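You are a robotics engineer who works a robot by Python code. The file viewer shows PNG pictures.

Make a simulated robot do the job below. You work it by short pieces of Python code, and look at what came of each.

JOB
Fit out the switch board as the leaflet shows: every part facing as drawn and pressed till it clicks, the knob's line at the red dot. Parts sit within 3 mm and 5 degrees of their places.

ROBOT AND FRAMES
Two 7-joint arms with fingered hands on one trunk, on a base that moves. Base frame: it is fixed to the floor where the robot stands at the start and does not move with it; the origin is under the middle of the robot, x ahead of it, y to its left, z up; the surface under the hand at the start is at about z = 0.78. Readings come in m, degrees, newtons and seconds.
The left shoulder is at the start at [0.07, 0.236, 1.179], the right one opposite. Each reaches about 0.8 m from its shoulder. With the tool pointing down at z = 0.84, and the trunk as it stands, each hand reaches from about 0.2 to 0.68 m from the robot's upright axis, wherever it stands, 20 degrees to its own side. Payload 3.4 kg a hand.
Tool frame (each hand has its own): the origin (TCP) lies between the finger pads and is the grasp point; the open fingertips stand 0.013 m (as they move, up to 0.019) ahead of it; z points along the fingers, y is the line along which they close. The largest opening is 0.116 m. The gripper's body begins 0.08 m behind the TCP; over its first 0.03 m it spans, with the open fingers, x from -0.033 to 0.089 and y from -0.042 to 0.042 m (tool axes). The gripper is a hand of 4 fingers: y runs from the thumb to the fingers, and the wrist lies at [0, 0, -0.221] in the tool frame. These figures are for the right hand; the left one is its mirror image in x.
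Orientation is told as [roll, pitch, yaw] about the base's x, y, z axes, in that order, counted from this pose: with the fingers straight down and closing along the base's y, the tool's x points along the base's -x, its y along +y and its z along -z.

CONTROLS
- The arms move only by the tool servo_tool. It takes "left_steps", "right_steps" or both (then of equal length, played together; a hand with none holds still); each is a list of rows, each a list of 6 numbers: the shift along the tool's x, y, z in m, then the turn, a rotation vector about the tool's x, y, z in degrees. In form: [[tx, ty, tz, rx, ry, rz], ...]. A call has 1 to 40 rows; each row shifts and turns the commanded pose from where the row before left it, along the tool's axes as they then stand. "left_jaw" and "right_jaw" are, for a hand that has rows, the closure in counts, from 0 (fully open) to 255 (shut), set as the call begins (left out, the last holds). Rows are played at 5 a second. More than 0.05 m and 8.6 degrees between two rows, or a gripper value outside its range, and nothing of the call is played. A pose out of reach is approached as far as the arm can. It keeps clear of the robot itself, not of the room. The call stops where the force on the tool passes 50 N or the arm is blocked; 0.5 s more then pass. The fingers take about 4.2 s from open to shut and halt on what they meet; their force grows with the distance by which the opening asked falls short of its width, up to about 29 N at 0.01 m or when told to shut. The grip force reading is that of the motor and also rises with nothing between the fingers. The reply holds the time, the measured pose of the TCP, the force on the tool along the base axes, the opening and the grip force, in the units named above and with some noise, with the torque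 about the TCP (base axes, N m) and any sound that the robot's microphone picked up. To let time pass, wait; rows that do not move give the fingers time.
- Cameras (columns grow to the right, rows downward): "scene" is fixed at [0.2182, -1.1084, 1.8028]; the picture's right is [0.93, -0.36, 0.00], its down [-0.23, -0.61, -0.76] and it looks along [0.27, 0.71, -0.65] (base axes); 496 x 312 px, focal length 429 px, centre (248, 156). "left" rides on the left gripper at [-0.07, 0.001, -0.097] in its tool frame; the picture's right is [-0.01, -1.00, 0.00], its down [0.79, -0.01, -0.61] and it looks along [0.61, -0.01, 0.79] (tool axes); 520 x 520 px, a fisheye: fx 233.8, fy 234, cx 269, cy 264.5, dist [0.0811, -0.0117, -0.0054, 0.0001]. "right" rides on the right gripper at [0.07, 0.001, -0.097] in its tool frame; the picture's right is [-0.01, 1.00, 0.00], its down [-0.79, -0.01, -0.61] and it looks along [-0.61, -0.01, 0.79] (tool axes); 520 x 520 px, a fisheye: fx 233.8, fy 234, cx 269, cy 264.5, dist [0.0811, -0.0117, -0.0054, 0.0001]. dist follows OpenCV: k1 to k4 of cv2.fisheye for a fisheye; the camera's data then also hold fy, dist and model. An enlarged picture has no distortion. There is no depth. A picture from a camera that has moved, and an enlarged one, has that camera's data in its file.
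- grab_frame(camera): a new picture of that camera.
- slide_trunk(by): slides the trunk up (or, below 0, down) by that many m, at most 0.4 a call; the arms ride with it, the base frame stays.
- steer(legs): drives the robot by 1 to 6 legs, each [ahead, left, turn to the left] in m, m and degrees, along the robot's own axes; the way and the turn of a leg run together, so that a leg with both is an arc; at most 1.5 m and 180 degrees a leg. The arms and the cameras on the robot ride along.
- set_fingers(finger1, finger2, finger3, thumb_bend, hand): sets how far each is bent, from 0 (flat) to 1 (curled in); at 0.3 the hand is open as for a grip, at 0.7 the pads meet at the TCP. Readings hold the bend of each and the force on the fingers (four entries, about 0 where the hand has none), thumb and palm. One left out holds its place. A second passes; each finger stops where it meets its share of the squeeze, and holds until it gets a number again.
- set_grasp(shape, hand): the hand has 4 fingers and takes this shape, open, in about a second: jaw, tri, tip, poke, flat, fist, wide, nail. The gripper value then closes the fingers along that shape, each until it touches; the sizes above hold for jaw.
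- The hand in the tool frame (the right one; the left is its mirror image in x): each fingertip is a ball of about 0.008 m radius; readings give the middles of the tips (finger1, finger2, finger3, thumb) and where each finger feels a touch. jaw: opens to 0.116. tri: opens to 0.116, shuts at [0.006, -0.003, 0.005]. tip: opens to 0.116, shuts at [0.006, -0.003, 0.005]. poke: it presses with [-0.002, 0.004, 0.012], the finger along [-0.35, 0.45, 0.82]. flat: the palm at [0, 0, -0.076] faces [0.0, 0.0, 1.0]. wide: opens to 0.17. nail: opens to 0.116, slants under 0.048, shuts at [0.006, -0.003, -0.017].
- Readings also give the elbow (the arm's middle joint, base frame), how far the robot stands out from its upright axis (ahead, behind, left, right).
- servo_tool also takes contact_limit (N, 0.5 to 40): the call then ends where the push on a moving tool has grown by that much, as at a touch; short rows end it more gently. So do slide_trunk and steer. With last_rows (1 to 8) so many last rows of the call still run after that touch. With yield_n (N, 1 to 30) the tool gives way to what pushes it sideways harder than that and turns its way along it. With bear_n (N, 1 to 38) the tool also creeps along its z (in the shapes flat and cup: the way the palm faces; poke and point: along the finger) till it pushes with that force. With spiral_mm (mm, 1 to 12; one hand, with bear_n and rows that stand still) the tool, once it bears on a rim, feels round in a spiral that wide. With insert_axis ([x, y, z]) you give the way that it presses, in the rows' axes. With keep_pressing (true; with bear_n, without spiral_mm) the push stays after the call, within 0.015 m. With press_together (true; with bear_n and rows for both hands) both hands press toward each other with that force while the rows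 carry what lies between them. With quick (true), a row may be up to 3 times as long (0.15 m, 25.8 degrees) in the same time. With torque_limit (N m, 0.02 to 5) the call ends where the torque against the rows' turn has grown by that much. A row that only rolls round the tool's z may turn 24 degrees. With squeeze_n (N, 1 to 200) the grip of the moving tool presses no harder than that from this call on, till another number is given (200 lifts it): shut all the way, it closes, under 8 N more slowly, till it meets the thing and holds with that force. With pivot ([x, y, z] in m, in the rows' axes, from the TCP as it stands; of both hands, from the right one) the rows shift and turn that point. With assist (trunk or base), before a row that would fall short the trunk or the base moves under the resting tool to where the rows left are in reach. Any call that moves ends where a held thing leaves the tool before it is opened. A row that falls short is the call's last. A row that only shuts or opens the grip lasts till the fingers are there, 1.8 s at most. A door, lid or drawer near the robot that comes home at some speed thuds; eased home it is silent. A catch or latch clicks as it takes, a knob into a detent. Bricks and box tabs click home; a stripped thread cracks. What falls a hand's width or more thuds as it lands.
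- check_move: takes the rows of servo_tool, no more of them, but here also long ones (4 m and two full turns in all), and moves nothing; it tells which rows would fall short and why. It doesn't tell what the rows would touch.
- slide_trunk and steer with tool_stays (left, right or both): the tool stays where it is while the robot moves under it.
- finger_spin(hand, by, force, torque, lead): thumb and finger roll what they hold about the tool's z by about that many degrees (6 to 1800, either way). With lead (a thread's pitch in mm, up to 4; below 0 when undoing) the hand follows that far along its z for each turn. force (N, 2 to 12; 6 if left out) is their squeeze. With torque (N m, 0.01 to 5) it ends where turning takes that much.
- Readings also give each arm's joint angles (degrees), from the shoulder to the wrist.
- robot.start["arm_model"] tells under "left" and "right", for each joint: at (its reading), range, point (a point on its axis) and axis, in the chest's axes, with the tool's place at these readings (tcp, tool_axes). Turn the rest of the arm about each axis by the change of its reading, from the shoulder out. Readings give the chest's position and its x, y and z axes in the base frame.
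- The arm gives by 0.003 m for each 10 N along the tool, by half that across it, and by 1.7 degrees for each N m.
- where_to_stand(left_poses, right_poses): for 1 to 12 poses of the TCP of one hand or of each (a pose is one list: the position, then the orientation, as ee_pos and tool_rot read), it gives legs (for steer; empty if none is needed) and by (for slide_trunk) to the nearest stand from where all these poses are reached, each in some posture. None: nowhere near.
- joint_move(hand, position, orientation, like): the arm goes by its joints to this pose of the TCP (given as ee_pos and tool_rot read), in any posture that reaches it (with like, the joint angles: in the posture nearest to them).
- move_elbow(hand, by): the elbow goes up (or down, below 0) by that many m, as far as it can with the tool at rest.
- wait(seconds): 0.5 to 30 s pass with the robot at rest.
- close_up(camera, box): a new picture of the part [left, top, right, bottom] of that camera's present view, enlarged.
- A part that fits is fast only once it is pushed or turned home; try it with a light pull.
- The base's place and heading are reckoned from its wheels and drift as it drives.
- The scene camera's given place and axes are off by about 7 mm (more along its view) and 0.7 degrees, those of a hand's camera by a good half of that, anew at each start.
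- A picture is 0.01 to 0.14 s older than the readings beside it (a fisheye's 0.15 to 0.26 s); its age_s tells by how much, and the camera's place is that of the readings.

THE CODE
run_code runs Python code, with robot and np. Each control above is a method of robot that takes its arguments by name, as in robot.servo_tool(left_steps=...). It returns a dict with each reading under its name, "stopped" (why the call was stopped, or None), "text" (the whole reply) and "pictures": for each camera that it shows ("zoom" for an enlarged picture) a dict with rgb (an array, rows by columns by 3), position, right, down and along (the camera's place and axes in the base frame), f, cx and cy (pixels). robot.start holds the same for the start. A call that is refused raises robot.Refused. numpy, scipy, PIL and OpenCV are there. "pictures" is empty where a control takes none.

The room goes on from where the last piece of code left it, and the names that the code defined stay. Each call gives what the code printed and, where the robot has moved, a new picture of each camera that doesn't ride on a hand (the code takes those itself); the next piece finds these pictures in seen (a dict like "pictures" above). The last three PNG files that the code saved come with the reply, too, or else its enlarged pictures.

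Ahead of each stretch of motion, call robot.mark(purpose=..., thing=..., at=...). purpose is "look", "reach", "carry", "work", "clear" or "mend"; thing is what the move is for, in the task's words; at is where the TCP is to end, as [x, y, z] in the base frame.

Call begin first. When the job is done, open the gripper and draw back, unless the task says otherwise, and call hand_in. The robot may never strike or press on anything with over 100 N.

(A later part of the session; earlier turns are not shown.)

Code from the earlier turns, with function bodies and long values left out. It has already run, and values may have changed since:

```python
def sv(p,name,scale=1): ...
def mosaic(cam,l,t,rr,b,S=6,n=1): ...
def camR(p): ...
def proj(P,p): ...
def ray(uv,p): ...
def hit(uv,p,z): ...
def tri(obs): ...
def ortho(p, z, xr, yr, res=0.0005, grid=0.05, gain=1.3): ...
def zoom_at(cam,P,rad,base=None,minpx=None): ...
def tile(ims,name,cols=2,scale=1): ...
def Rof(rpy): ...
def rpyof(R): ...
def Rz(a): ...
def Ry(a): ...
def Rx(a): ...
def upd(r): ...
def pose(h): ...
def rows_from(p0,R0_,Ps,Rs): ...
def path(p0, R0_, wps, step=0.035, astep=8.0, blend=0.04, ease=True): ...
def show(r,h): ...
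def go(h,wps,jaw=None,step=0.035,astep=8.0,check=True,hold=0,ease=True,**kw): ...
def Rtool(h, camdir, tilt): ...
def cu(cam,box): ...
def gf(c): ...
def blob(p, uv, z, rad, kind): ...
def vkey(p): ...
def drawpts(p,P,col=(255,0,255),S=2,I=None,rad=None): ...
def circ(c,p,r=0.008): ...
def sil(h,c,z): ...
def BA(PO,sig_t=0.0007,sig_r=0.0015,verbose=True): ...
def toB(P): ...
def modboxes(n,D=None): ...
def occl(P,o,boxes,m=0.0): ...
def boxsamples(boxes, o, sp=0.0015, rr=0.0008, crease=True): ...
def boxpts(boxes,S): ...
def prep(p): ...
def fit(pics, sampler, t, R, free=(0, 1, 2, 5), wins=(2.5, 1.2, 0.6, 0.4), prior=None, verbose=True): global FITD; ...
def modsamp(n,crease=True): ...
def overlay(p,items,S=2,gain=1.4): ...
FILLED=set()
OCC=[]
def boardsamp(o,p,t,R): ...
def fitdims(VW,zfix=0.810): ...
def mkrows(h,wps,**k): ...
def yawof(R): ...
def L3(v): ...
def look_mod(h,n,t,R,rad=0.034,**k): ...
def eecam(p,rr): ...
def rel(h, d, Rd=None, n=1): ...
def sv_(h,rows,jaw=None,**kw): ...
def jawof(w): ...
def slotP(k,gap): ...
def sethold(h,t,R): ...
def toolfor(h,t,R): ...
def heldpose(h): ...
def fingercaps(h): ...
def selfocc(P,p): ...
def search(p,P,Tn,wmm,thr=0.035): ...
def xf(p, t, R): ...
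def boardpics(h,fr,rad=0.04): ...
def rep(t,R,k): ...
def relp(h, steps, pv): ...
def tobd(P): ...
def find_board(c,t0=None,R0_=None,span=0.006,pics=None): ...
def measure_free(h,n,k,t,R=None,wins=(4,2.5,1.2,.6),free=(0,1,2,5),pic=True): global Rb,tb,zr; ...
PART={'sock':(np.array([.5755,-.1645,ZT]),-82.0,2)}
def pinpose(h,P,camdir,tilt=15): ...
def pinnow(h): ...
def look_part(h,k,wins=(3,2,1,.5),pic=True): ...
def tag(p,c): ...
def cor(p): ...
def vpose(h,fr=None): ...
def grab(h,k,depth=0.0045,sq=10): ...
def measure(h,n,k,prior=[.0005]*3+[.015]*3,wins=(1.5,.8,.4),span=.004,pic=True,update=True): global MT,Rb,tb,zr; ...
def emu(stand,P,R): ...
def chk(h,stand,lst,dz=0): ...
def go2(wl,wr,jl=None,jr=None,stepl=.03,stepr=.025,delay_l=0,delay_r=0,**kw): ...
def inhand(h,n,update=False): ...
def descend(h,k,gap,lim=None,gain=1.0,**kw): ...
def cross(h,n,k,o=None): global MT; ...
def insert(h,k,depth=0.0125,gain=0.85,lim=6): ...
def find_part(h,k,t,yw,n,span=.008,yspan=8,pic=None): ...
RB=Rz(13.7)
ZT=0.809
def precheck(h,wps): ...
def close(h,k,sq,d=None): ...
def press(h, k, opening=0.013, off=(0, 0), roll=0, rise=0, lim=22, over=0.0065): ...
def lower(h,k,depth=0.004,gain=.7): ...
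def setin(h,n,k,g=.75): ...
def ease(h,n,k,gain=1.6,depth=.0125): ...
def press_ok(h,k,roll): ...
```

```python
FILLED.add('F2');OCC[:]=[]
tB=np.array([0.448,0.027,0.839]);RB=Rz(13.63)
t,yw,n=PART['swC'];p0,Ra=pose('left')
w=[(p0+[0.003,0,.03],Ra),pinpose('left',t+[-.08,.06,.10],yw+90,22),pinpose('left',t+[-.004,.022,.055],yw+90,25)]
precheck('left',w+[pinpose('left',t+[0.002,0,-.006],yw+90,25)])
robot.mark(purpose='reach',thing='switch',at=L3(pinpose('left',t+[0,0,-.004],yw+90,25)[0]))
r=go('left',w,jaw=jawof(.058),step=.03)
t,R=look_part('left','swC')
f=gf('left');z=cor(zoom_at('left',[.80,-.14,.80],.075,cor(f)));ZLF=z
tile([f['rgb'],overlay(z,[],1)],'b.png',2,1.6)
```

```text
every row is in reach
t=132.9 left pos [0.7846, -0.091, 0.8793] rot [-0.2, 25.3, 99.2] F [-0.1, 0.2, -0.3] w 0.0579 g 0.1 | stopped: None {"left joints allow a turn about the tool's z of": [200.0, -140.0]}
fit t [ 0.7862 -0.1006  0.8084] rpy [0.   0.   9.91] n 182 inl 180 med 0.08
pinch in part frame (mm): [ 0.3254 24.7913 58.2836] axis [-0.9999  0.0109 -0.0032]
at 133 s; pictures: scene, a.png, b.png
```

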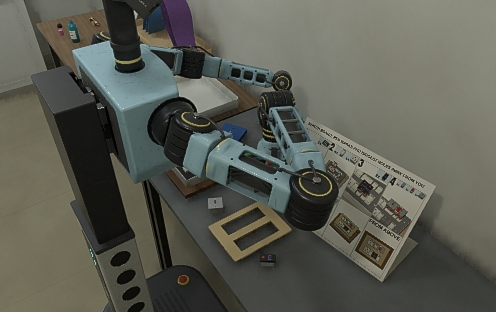

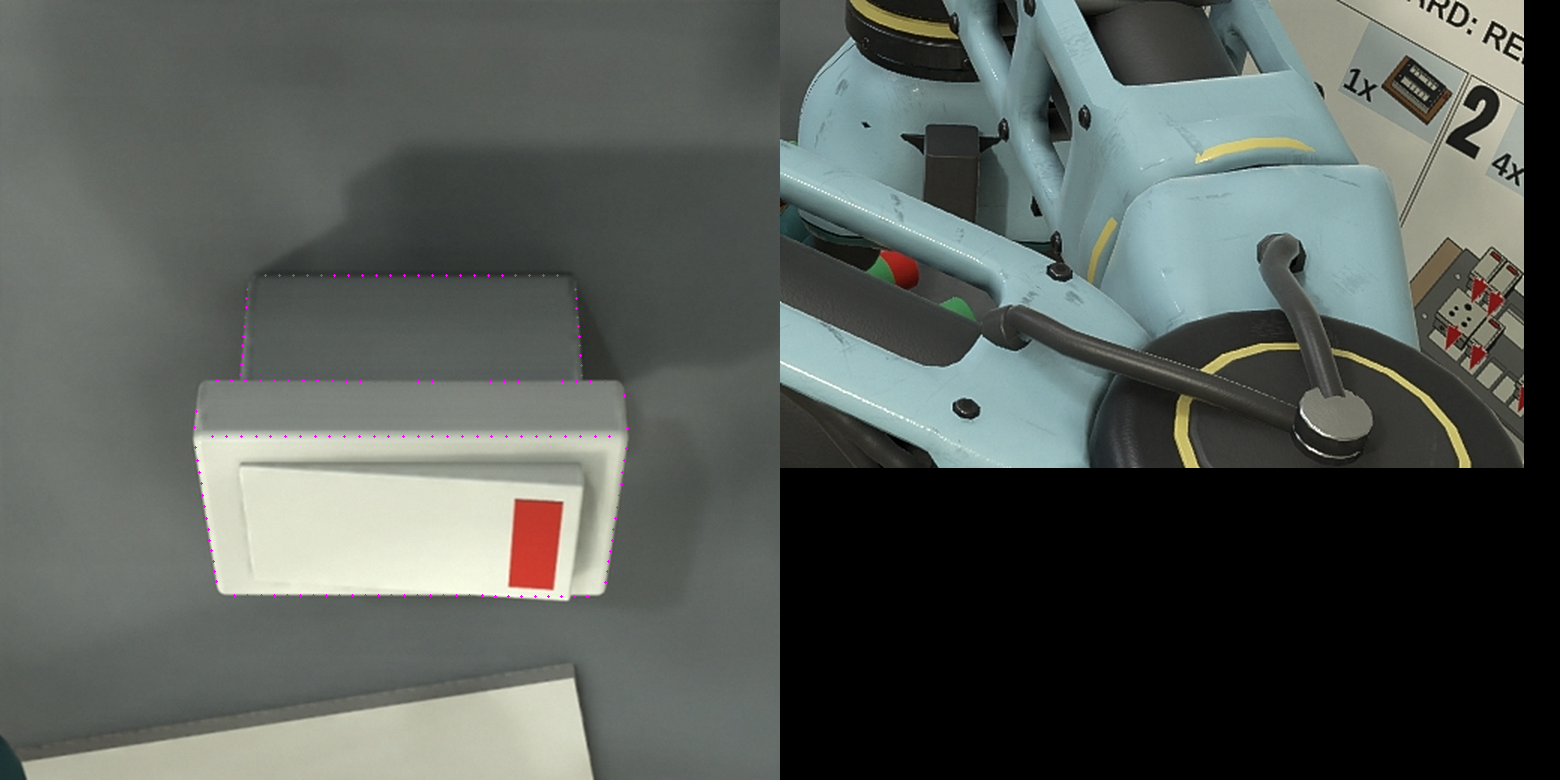

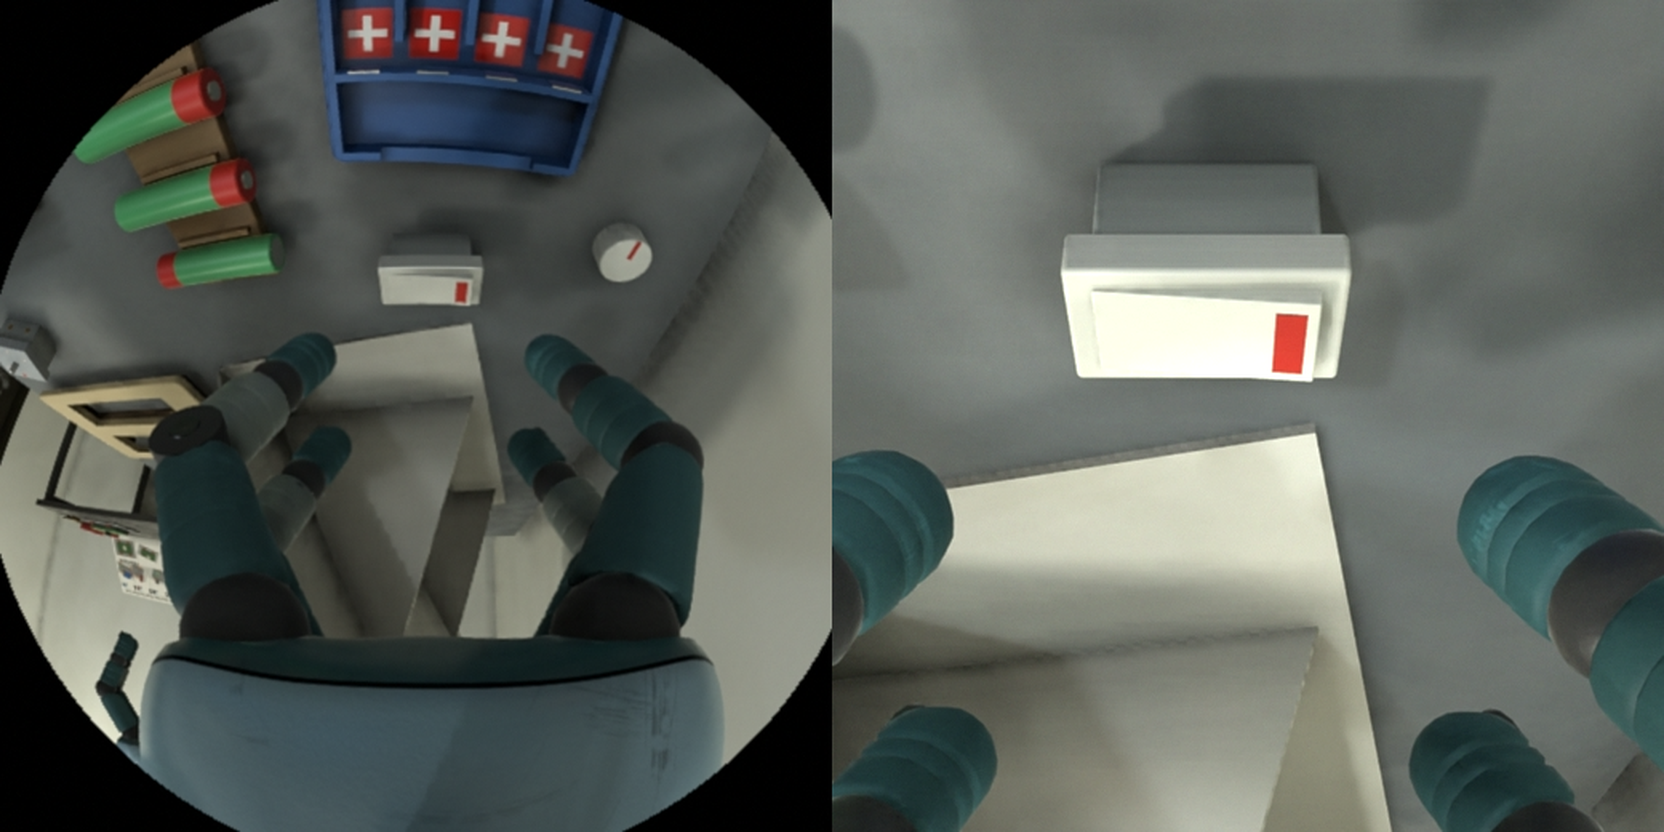

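```python
KN=[cor(zoom_at('left',[.875,-.07,.787],.025,cor(f)))]
t,yw,n=PART['swC']
r=go('left',[pinpose('left',t+[0,0.001,.022],yw+90,25),pinpose('left',t+[0,0,.008],yw+90,25)],step=.02)
t,R=look_part('left','swC',pic=False)
e=lower('left','swC',0.0035)
KN.append(cor(zoom_at('left',[.875,-.07,.787],.025,cor(gf('left')))))
if abs(e[1])<3 and -5.5<e[2]<-2: t,R=close('left','swC',8)
tile([k['rgb'] for k in KN],'b.png',2,1.5)
```

```text
t=134.9 left pos [0.788, -0.1133, 0.8268] rot [0.1, 24.8, 100.1] F [0.0, 0.6, -0.1] w 0.0579 g 0.2 | stopped: None {"left joints allow a turn about the tool's z of": [190.0, -150.0]}
fit t [ 0.7845 -0.0986  0.8095] rpy [0.   0.   9.86] n 179 inl 173 med 0.16
pinch in part frame (mm): [0.8465 0.0914 4.7802] axis [-1.     -0.0035  0.0016]
t=136.0 left pos [0.7862, -0.1143, 0.8198] rot [0.2, 24.9, 100.2] F [-0.1, 0.7, -0.3] w 0.0579 g 0.1 | stopped: None {"left joints allow a turn about the tool's z of": [190.0, -150.0]}
fit t [ 0.7835 -0.0992  0.8086] rpy [ 0.    0.   10.11] n 177 inl 172 med 0.05
pinch in part frame (mm): [ 0.0006 -0.1985 -1.3652] axis [-1.     -0.      0.0032]
at 136 s; pictures: scene, a.png, b.png
```

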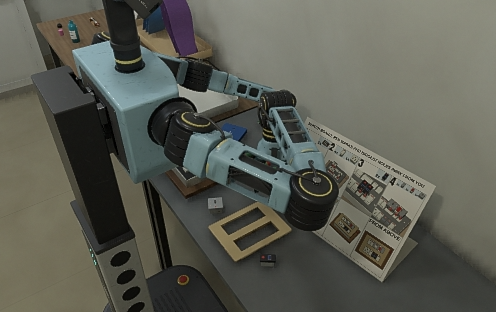

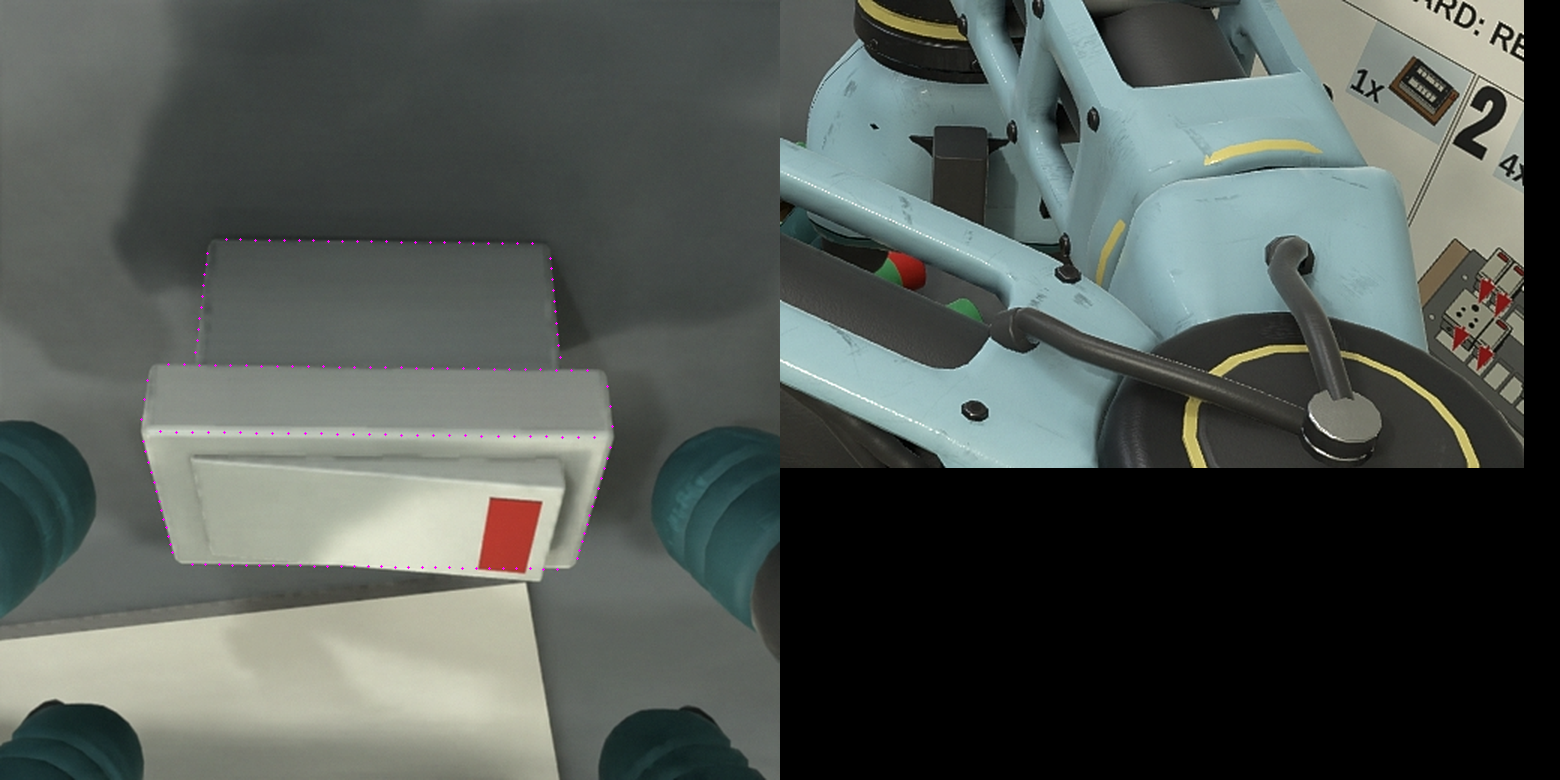

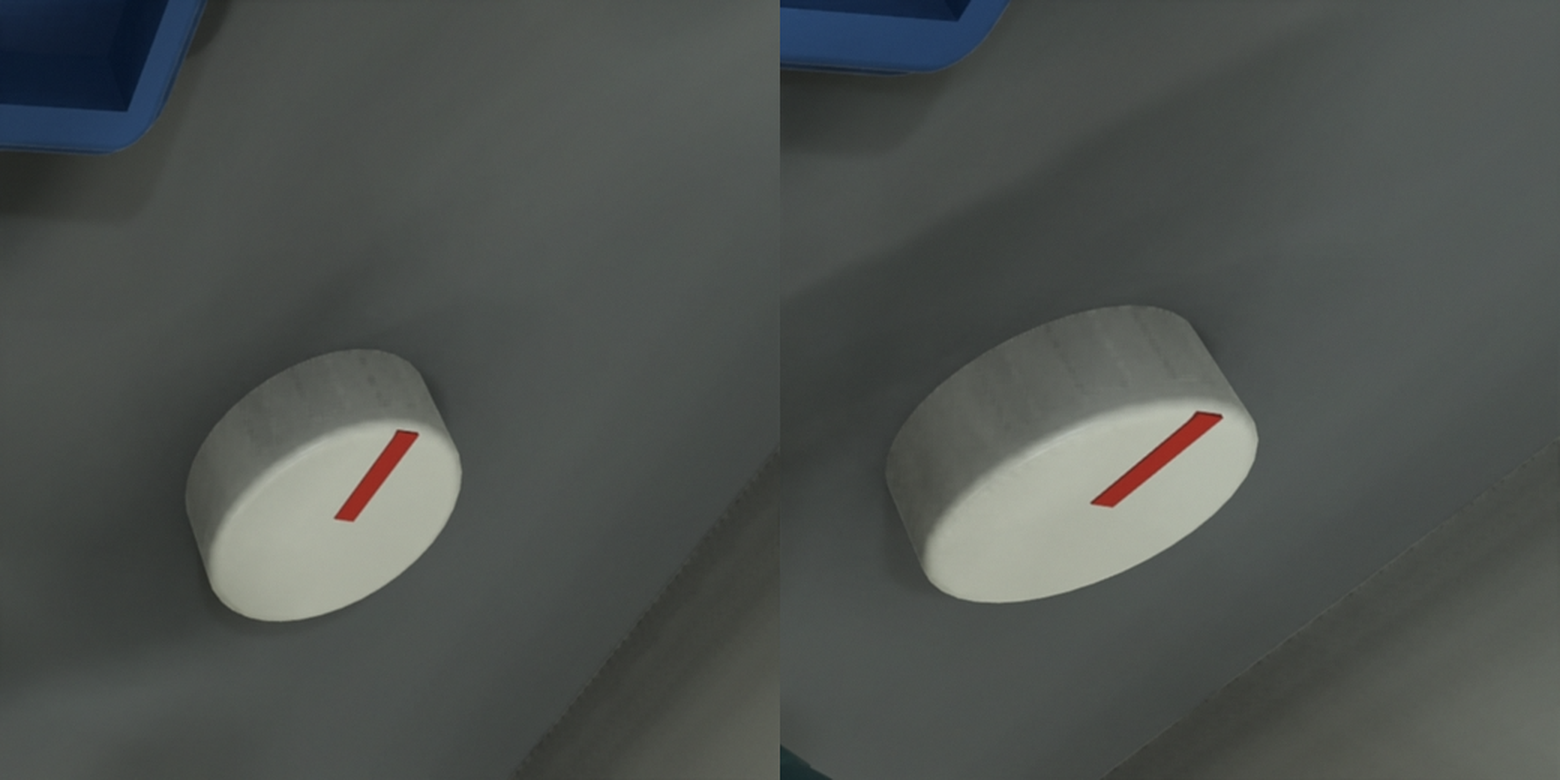

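```python
def depth_ok(h,t,R):
    e=R.T@(pinnow(h)-t)*1000;return -6.8<e[2]<-1.8 and abs(e[1])<4.5
t,R=close('left','swC',8,[0,0,-.0015])
if depth_ok('left',t,R):
    T=slotP('F1',0.017)
    w=[toolfor('left',t+[-.02,0.015,0.06],R),toolfor('left',T+[0.07,-.03,0.028],RB),toolfor('left',T+[0,0,0.02],RB),toolfor('left',T,RB)]
    robot.mark(purpose='carry',thing='switch',at=L3(w[-1][0]-[0,0,0.029]))
    r=sv_('left',rel('left',[0,0,.010],n=2),squeeze_n=8)
    if inhand('left',1):
        r=go('left',w,step=0.028,squeeze_n=8)
        if not r['stopped']: t,R=measure('left',1,'F1',span=.006)
```

```text
t=140.1 left pos [0.7877, -0.1129, 0.8171] rot [0.2, 24.9, 100.2] F [-0.2, -0.6, -0.8] w 0.0262 g 8.1 | stopped: None {'left_mean force': [0.04, 0.05, 0.13], 'left_touch': [[-0.019, 0.0221, 0.0043], None, None, [-0.0179, -0.0218, 0.0043]], 'right_mean force': [0.15, -0.06, 0.14], "left joints allow a turn about the tool's z of": [190.0, -150.0]}
[[-0.0194, 0.0289, 0.005], [0.0187, 0.0065, 0.0037], [0.0187, -0.005, 0.0047], [-0.0189, -0.0279, 0.0039]] [7.8, 0.0, 0.0, 0.0, 7.8, 0.0]
fit t [ 0.7847 -0.0995  0.8078] rpy [ 0.    0.   10.04] n 148 inl 144 med 0.1
pinch in part frame (mm): [ 0.5269  1.4139 -3.2411] axis [-1.     -0.0013  0.0032]
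t=141.1 left pos [0.7864, -0.1147, 0.8274] rot [0.2, 24.8, 100.2] F [-0.3, 0.2, 0.5] w 0.0262 g 8.0 | stopped: None {'left_touch': [[-0.0189, 0.0231, 0.0049], None, None, [-0.0189, -0.0225, 0.0038]], "left joints allow a turn about the tool's z of": [190.0, -140.0]}
in-hand change mm [-0.1408  0.1956  0.2007] deg [ 0.0784 -0.6678  0.8763] [7.7, 0.0, 0.0, 0.1, 7.7, 0.1]
t=145.7 left pos [0.4722, 0.0777, 0.8922] rot [0.1, 24.9, 103.5] F [-0.4, -1.1, -0.8] w 0.0268 g 8.0 | stopped: None {'left_touch': [[-0.0189, 0.023, 0.0038], None, None, [-0.0189, -0.0224, 0.0045]], "left joints allow a turn about the tool's z of": [210.0, -130.0]}
fit t [0.4483 0.0261 0.8381] rpy [ 0.02 -0.04 13.56] n 760 inl 711 med 0.54
   bottom off slot (mm) [-0.1083  1.2948 15.728 ] rot [-0.0237 -0.0513 -0.1762]
fit t [0.4682 0.0923 0.8842] rpy [ 0.01 -0.04 13.84] n 149 inl 144 med 0.09
   bottom off slot (mm) [ 0.0826  1.7119 16.2077] rot [ 0.0069 -0.037   0.2115]
at 146 s; pictures: scene, a.png
```

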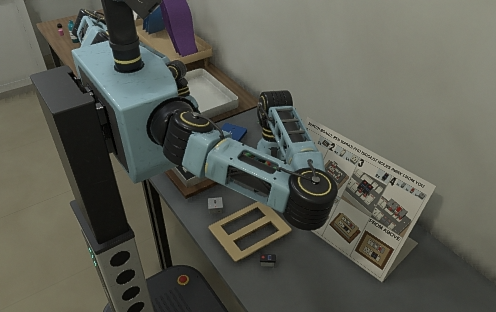

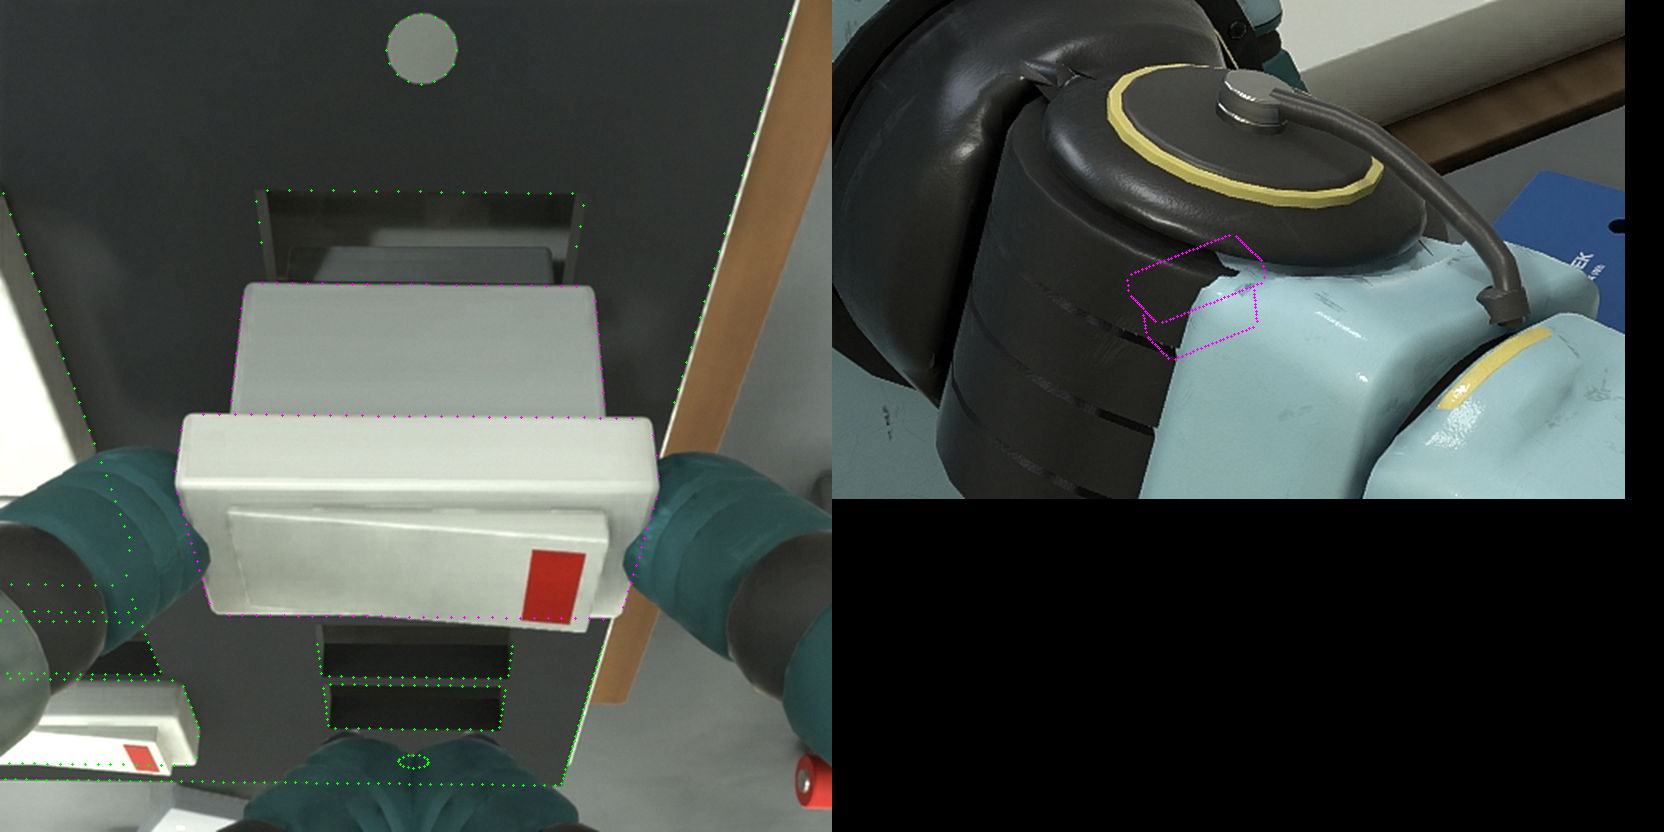

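```python
e=setin('left',1,'F1',g=.85)
```

```text
t=146.6 left pos [0.4717, 0.076, 0.8804] rot [0.1, 24.9, 103.5] F [-1.5, 0.0, 0.0] w 0.0268 g 7.7 | stopped: None {'left_touch': [[-0.0191, 0.0229, 0.0035], None, None, [-0.0187, -0.0221, 0.0036]], "left joints allow a turn about the tool's z of": [210.0, -120.0]}
fit t [0.4472 0.0267 0.8366] rpy [ 0.04 -0.06 13.56] n 770 inl 726 med 0.57
   bottom off slot (mm) [ 0.1234 -0.7181  5.9157] rot [-0.0076 -0.0194  0.2141]
fit t [0.4688 0.0901 0.8741] rpy [-0.03 -0.01 13.6 ] n 151 inl 141 med 0.09
   bottom off slot (mm) [ 0.111  -0.628   6.0508] rot [-0.0253 -0.0084 -0.0285]
t=148.5 left pos [0.4724, 0.077, 0.8668] rot [0.1, 25.0, 103.6] F [-0.4, -0.1, -3.8] w 0.0270 g 8.4 | stopped: stopped in row 6 (left hand): the force on the tool changed by as much as was asked; the commanded pose now lies on the row's line, as far along as the tool got {'left_touch': [[-0.019, 0.0221, 0.0037], None, None, [-0.02, -0.0228, 0.0043]], "left joints allow a turn about the tool's z of": [210.0, -130.0], 'stopped in row 6 (left hand)': "the force on the tool changed by as much as was asked; the commanded pose now lies on the row's line, as far along as the tool got"}
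fit t [0.4487 0.0272 0.8398] rpy [-0.04 -0.13 13.7 ] n 592 inl 534 med 0.48
   bottom off slot (mm) [ -0.4543  -0.0649 -10.7331] rot [-0.0455  0.0626 -0.0657]
fit t [0.4685 0.0906 0.8569] rpy [-0.21  0.56 13.94] n 115 inl 110 med 0.12
   bottom off slot (mm) [ -0.4012  -0.1352 -11.1106] rot [-0.2149  0.5547  0.3089]
at 148 s; pictures: scene, a.png
```

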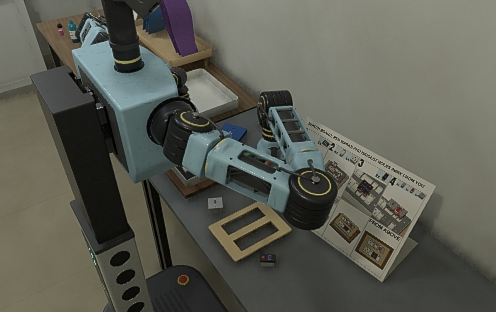

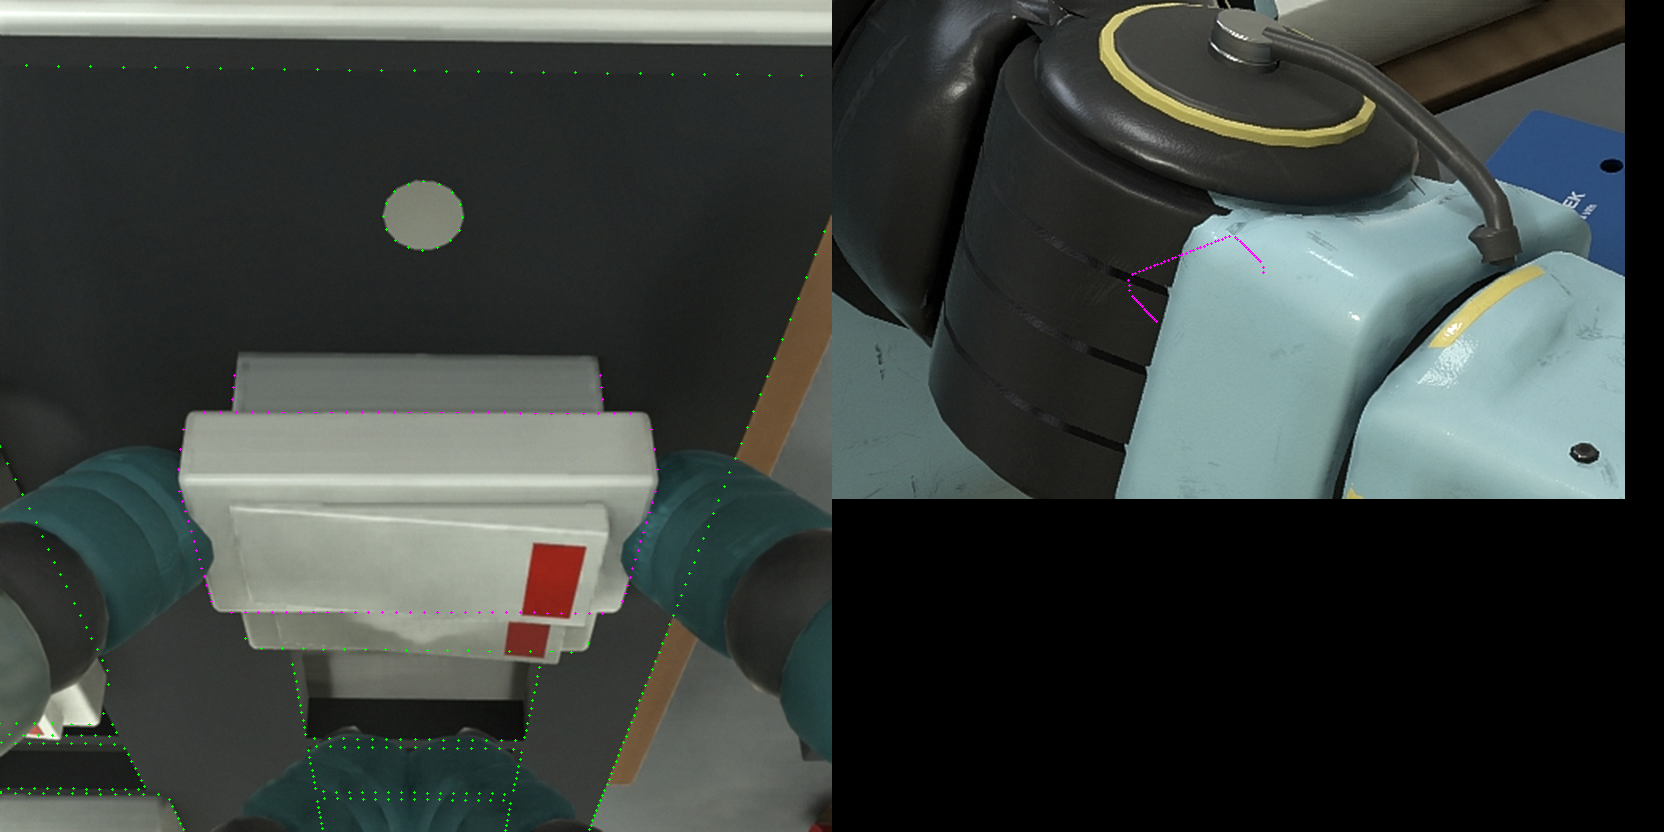

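```python
if press_ok('left','F1',5):
    r=press('left','F1',roll=5,rise=.0017,off=(0,.001),lim=24)
    t,R=measure_free('left',1,'F1',slotP('F1',-.019))
```

```text
every row is in reach
t=150.6 left pos [0.4702, 0.0776, 0.8859] rot [-5.8, 24.9, 101.1] F [0.6, -0.1, 0.5] w 0.0521 g 0.1 | stopped: None {"left joints allow a turn about the tool's z of": [210.0, -120.0]}
t=152.8 left pos [0.4694, 0.078, 0.885] rot [-5.7, 25.0, 101.2] F [-0.5, -0.5, 0.3] w 0.0129 g 0.1 | stopped: None {'left_mean force': [-0.07, -0.07, 0.06], 'right_mean force': [-0.09, -0.1, 0.15], "left joints allow a turn about the tool's z of": [210.0, -120.0]}
[[-0.0188, 0.0141, 0.0037], [0.0194, 0.0146, 0.0046], [0.0187, -0.014, 0.0051], [-0.019, -0.0153, 0.0049]]
fit t [0.4464 0.0275 0.8385] rpy [-0.05 -0.09 13.68] n 539 inl 514 med 0.49
tips over the seated top (mm) [ 0.4741  1.7235 24.9762]
t=155.0 left pos [0.4707, 0.077, 0.8716] rot [-6.0, 24.2, 101.1] F [-0.5, 2.5, 22.7] w 0.0125 g 0.0 | stopped: None {'left_touch': [[-0.0237, 0.0152, 0.0129], None, None, [-0.0229, -0.0162, 0.0144]], "left joints allow a turn about the tool's z of": [210.0, -120.0], 'heard': 'snap'}
[11.6, 0.1, 0.1, 0.0, 10.9, 0.0]
fit t [0.4484 0.027  0.838 ] rpy [ 0.12 -0.01 13.67] n 607 inl 578 med 0.46
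top above grid (mm), centred fit: 9.1
fit t [0.469  0.0904 0.8478] rpy [ 0.    0.   13.54] n 58 inl 58 med 0.1
   bottom off slot (mm) [  0.3301  -0.2852 -20.2277] rot [ 0.      0.     -0.0916]
at 155 s; pictures: scene, a.png
```

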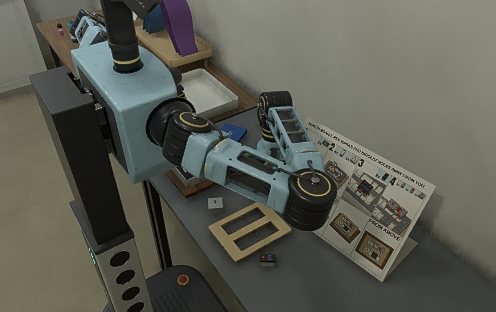

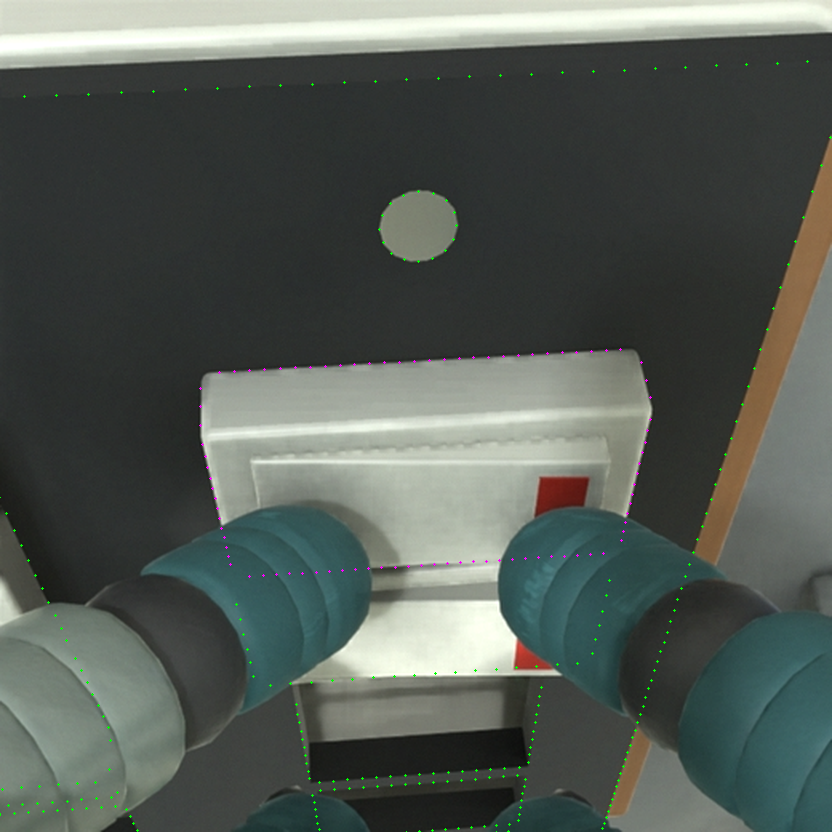

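```python
FILLED.add('F1');OCC[:]=[]
PART['blank']=(np.array([.313,.152,ZT]),15.,1)
for dz in (0,.05):
    D=np.array([0,0,dz]);print('dz',dz)
    t,yw,n=PART['blank'];precheck('left',[pinpose('left',np.array([.40,.16,.90])-D,105,20),pinpose('left',t+[0,0,.06]-D,yw+90,18),pinpose('left',t-D,yw+90,18)])
    t,yw,n=PART['usb2'];t1,yw1,_=PART['usb1'];t2,yw2,_=PART['reg']
    precheck('right',[pinpose('right',t+[0,0,.06]-D,yw+270),pinpose('right',t-D,yw+270),pinpose('right',t+[0,0.03,.08]-D,yw+270),pinpose('right',np.array([.50,-.25,.90])-D,350),pinpose('right',np.array([.52,-.15,.90])-D,280),pinpose('right',t1+[0,0,.07]-D,yw1+270),pinpose('right',t1-D,yw1+270),(t2+[0,0,.08]-D,Rtool('right',yw2+270,0)),(t2-D,Rtool('right',yw2+270,0))])
```

```text
dz 0
left hand would fall short: row 2 (row 2: joint 4 at its end (1 is at the shoulder); short by 0.024 m and 1.0 degrees; another posture of the arm reaches the last pose; with assist the robot looks for a place from which the rows are in reach)
right hand would fall short: row 8, 9 (row 8: joint 5, 7 at its end (1 is at the shoulder); short by 0.104 m and 15.0 degrees; another posture of the arm reaches the last pose; with assist the robot looks for a place from which the rows are in reach)
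dz 0.05
every row is in reach
right hand would fall short: row 8, 9 (row 8: joint 5, 7 at its end (1 is at the shoulder); short by 0.106 m and 15.0 degrees; another posture of the arm reaches the last pose; with assist the robot looks for a place from which the rows are in reach)
at 155 s; pictures: scene
```

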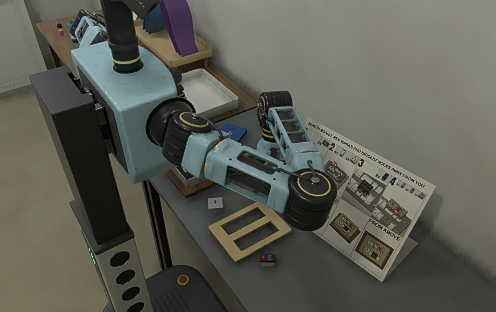

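```python
robot.mark(purpose='clear',thing='switch',at=L3(pose('left')[0]+[0,0,.05]))
r=upd(robot.slide_trunk(by=0.05));show(r,'left')
t,yw,n=PART['blank'];wl=[pinpose('left',[.40,.15,.905],105,20),pinpose('left',t+[0,0,.055],yw+90,18)]
t,yw,n=PART['usb2'];wr=[pinpose('right',t+[0.005,0.01,.08],yw+270),pinpose('right',t+[0,0,.03],yw+270),pinpose('right',t+[0,0,.010],yw+270)]
robot.mark(purpose='reach',thing='USB socket',at=L3(wr[-1][0]-[0,0,.014]))
r=go2(wl,wr,jl=jawof(.058),stepl=.02,stepr=.028)
t,R=look_part('right','usb2')
im=find_part('left','blank',PART['blank'][0],15,1);tile([im,gf('left')['rgb']],'b.png',2,1.5)
e=lower('right','usb2',0.004)
```

```text
t=156.2 left pos [0.4703, 0.0765, 0.9147] rot [-5.7, 24.9, 101.1] F [0.3, -0.1, -1.0] w 0.0142 g 0.0 | stopped: None {}
t=158.9 left pos [0.3168, 0.133, 0.8753] rot [0.0, 18.4, 105.4] F [-0.3, 0.2, -0.5] w 0.0569 g 0.0 | stopped: None {"left joints allow a turn about the tool's z of": [260.0, -140.0], "right joints allow a turn about the tool's z of": [250.0, -90.0]}
t=158.9 right pos [0.5283, -0.4577, 0.83] rot [0.0, -15.2, -113.5] F [-1.2, 0.1, -0.4] w 0.0602 g 0.1 | stopped: None {"left joints allow a turn about the tool's z of": [260.0, -140.0], "right joints allow a turn about the tool's z of": [250.0, -90.0]}
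fit t [ 0.5384 -0.441   0.808 ] rpy [  0.     0.   156.73] n 182 inl 181 med 0.47
pinch in part frame (mm): [ 2.6316  2.3046 12.2143] axis [-1.      0.0041  0.    ]
fit t [0.3147 0.1521 0.809 ] rpy [ 0.    0.   16.74] n 139 inl 92 med 0.97
t=160.4 right pos [0.532, -0.4577, 0.8128] rot [0.0, -15.1, -113.5] F [0.6, 0.2, -0.6] w 0.0602 g 0.0 | stopped: None {"right joints allow a turn about the tool's z of": [260.0, -90.0]}
fit t [ 0.5389 -0.4412  0.8088] rpy [  0.     0.   156.84] n 182 inl 182 med 0.17
pinch in part frame (mm): [-0.2652  0.7811 -5.7353] axis [-1.      0.0059 -0.    ]
at 160 s; pictures: scene, b.png, a.png
```

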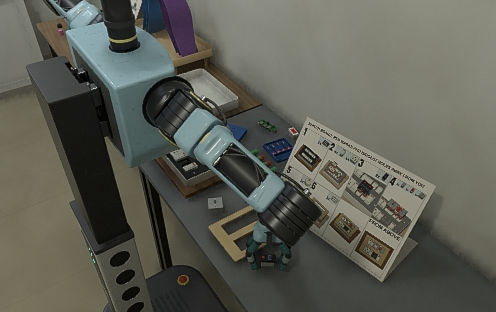

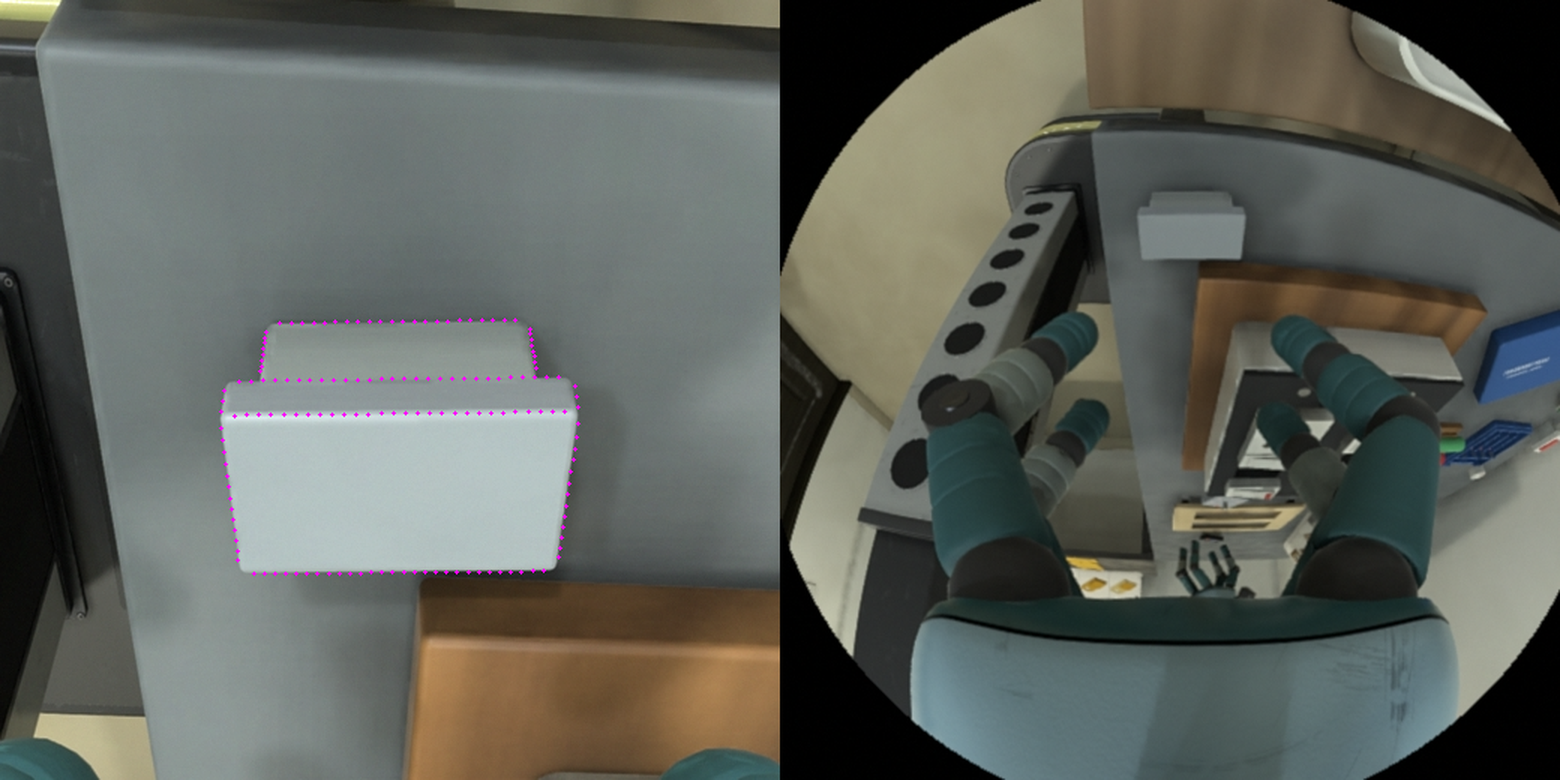

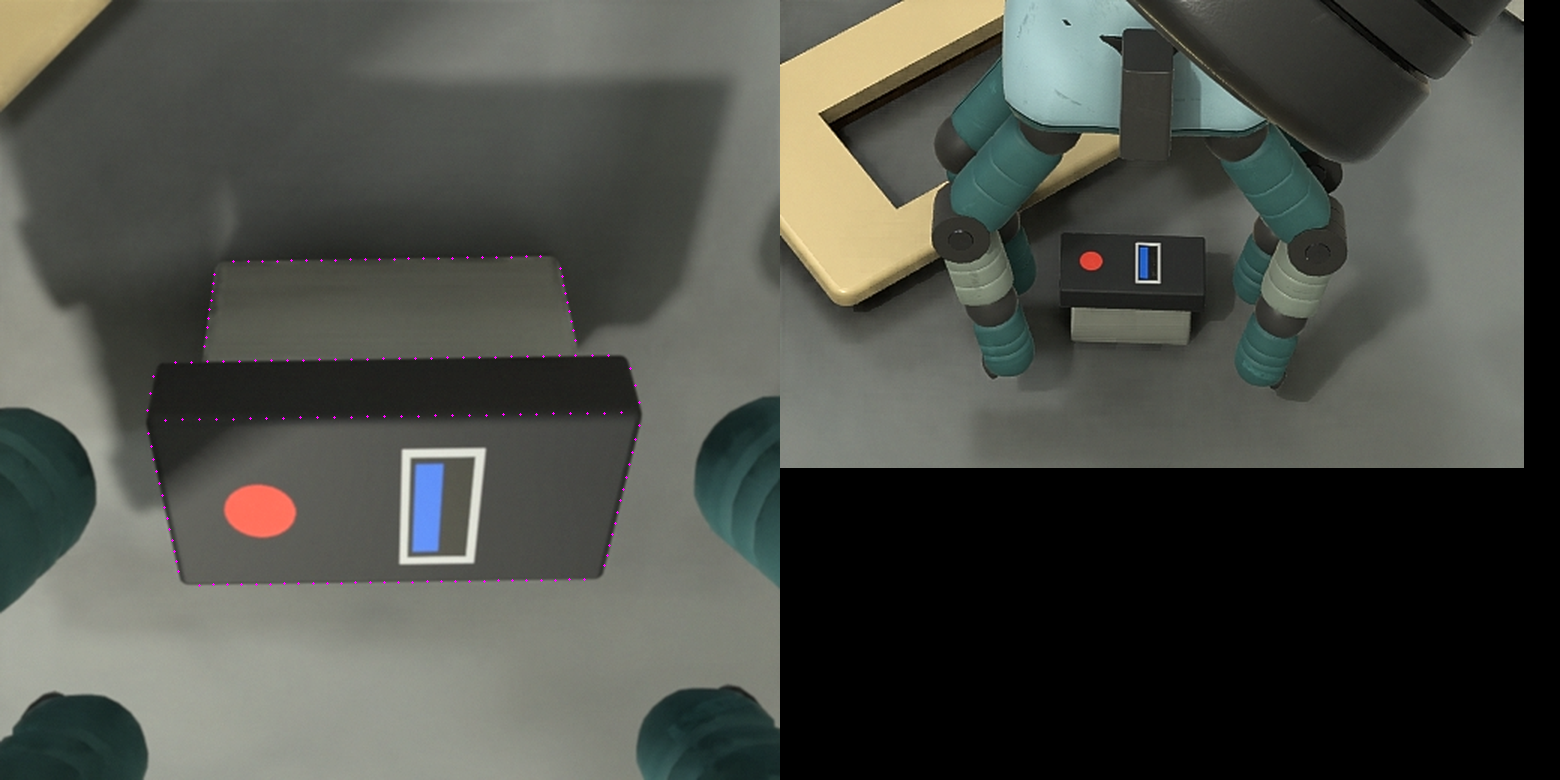

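```python
t,R=close('right','usb2',8,[0,0,.0008])
if depth_ok('right',t,R):
    T=slotP('N3',0.018)
    w=[toolfor('right',t+[0,0.012,0.06],R),toolfor('right',t+[-.01,0.10,0.10],Rz(125)),toolfor('right',T+[0.05,-.13,0.028],Rz(50)),toolfor('right',T+[0,0,0.018],RB),toolfor('right',T,RB)]
    robot.mark(purpose='carry',thing='USB socket',at=L3(w[-1][0]-[0,0,0.03]))
    r=sv_('right',rel('right',[0,0,.010],n=2),squeeze_n=8)
    if inhand('right',1,update=True):
        r=go('right',w,step=0.028,squeeze_n=8)
        if not r['stopped']: t,R=measure('right',1,'N3',span=.006)
```

```text
t=164.3 right pos [0.5315, -0.4575, 0.8136] rot [0.0, -15.1, -113.5] F [-0.4, -0.2, 0.3] w 0.0271 g 8.2 | stopped: None {'left_mean force': [0.01, 0.01, -0.02], 'right_mean force': [0.38, -0.09, 0.01], 'right_touch': [[0.0195, 0.0222, 0.0055], None, None, [0.019, -0.0215, 0.0049]], "right joints allow a turn about the tool's z of": [260.0, -90.0]}
[[0.0185, 0.0279, 0.0056], [-0.0183, 0.0059, 0.0036], [-0.0188, -0.0064, 0.0045], [0.0182, -0.0277, 0.0041]] [7.4, 0.0, 0.0, 0.1, 7.3, 0.0]
fit t [ 0.5391 -0.4408  0.8098] rpy [  0.     0.   156.89] n 157 inl 154 med 0.14
pinch in part frame (mm): [ 0.2777  1.3238 -5.9855] axis [-1.      0.0069 -0.    ]
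t=165.1 right pos [0.5315, -0.4571, 0.8246] rot [0.1, -15.1, -113.5] F [0.9, 0.1, 0.1] w 0.0271 g 7.6 | stopped: None {'right_touch': [[0.0195, 0.022, 0.005], None, None, [0.0185, -0.0221, 0.0043]], "right joints allow a turn about the tool's z of": [260.0, -90.0]}
in-hand change mm [-0.0365 -0.0655  0.0061] deg [ 0.2088 -0.1028 -0.0949] [7.3, 0.0, 0.1, 0.0, 7.3, 0.0]
t=170.9 right pos [0.4113, 0.0221, 0.8921] rot [-0.2, -15.1, 103.6] F [0.4, -0.1, -1.6] w 0.0271 g 8.6 | stopped: None {'right_touch': [[0.019, 0.0227, 0.0044], None, None, [0.0178, -0.0218, 0.0038]], "right joints allow a turn about the tool's z of": [60.0, -300.0]}
fit t [0.4479 0.0254 0.84  ] rpy [ 0.07 -0.15 13.48] n 717 inl 650 med 0.67
   bottom off slot (mm) [-1.4769 -1.5699 19.3962] rot [ 0.143  -0.1439  0.3665]
fit t [0.4155 0.0058 0.8873] rpy [-0.15 -0.49 13.76] n 158 inl 155 med 0.08
   bottom off slot (mm) [-1.3255 -1.6541 19.3193] rot [-0.151  -0.4902  0.1252]
at 171 s; pictures: scene, a.png
```

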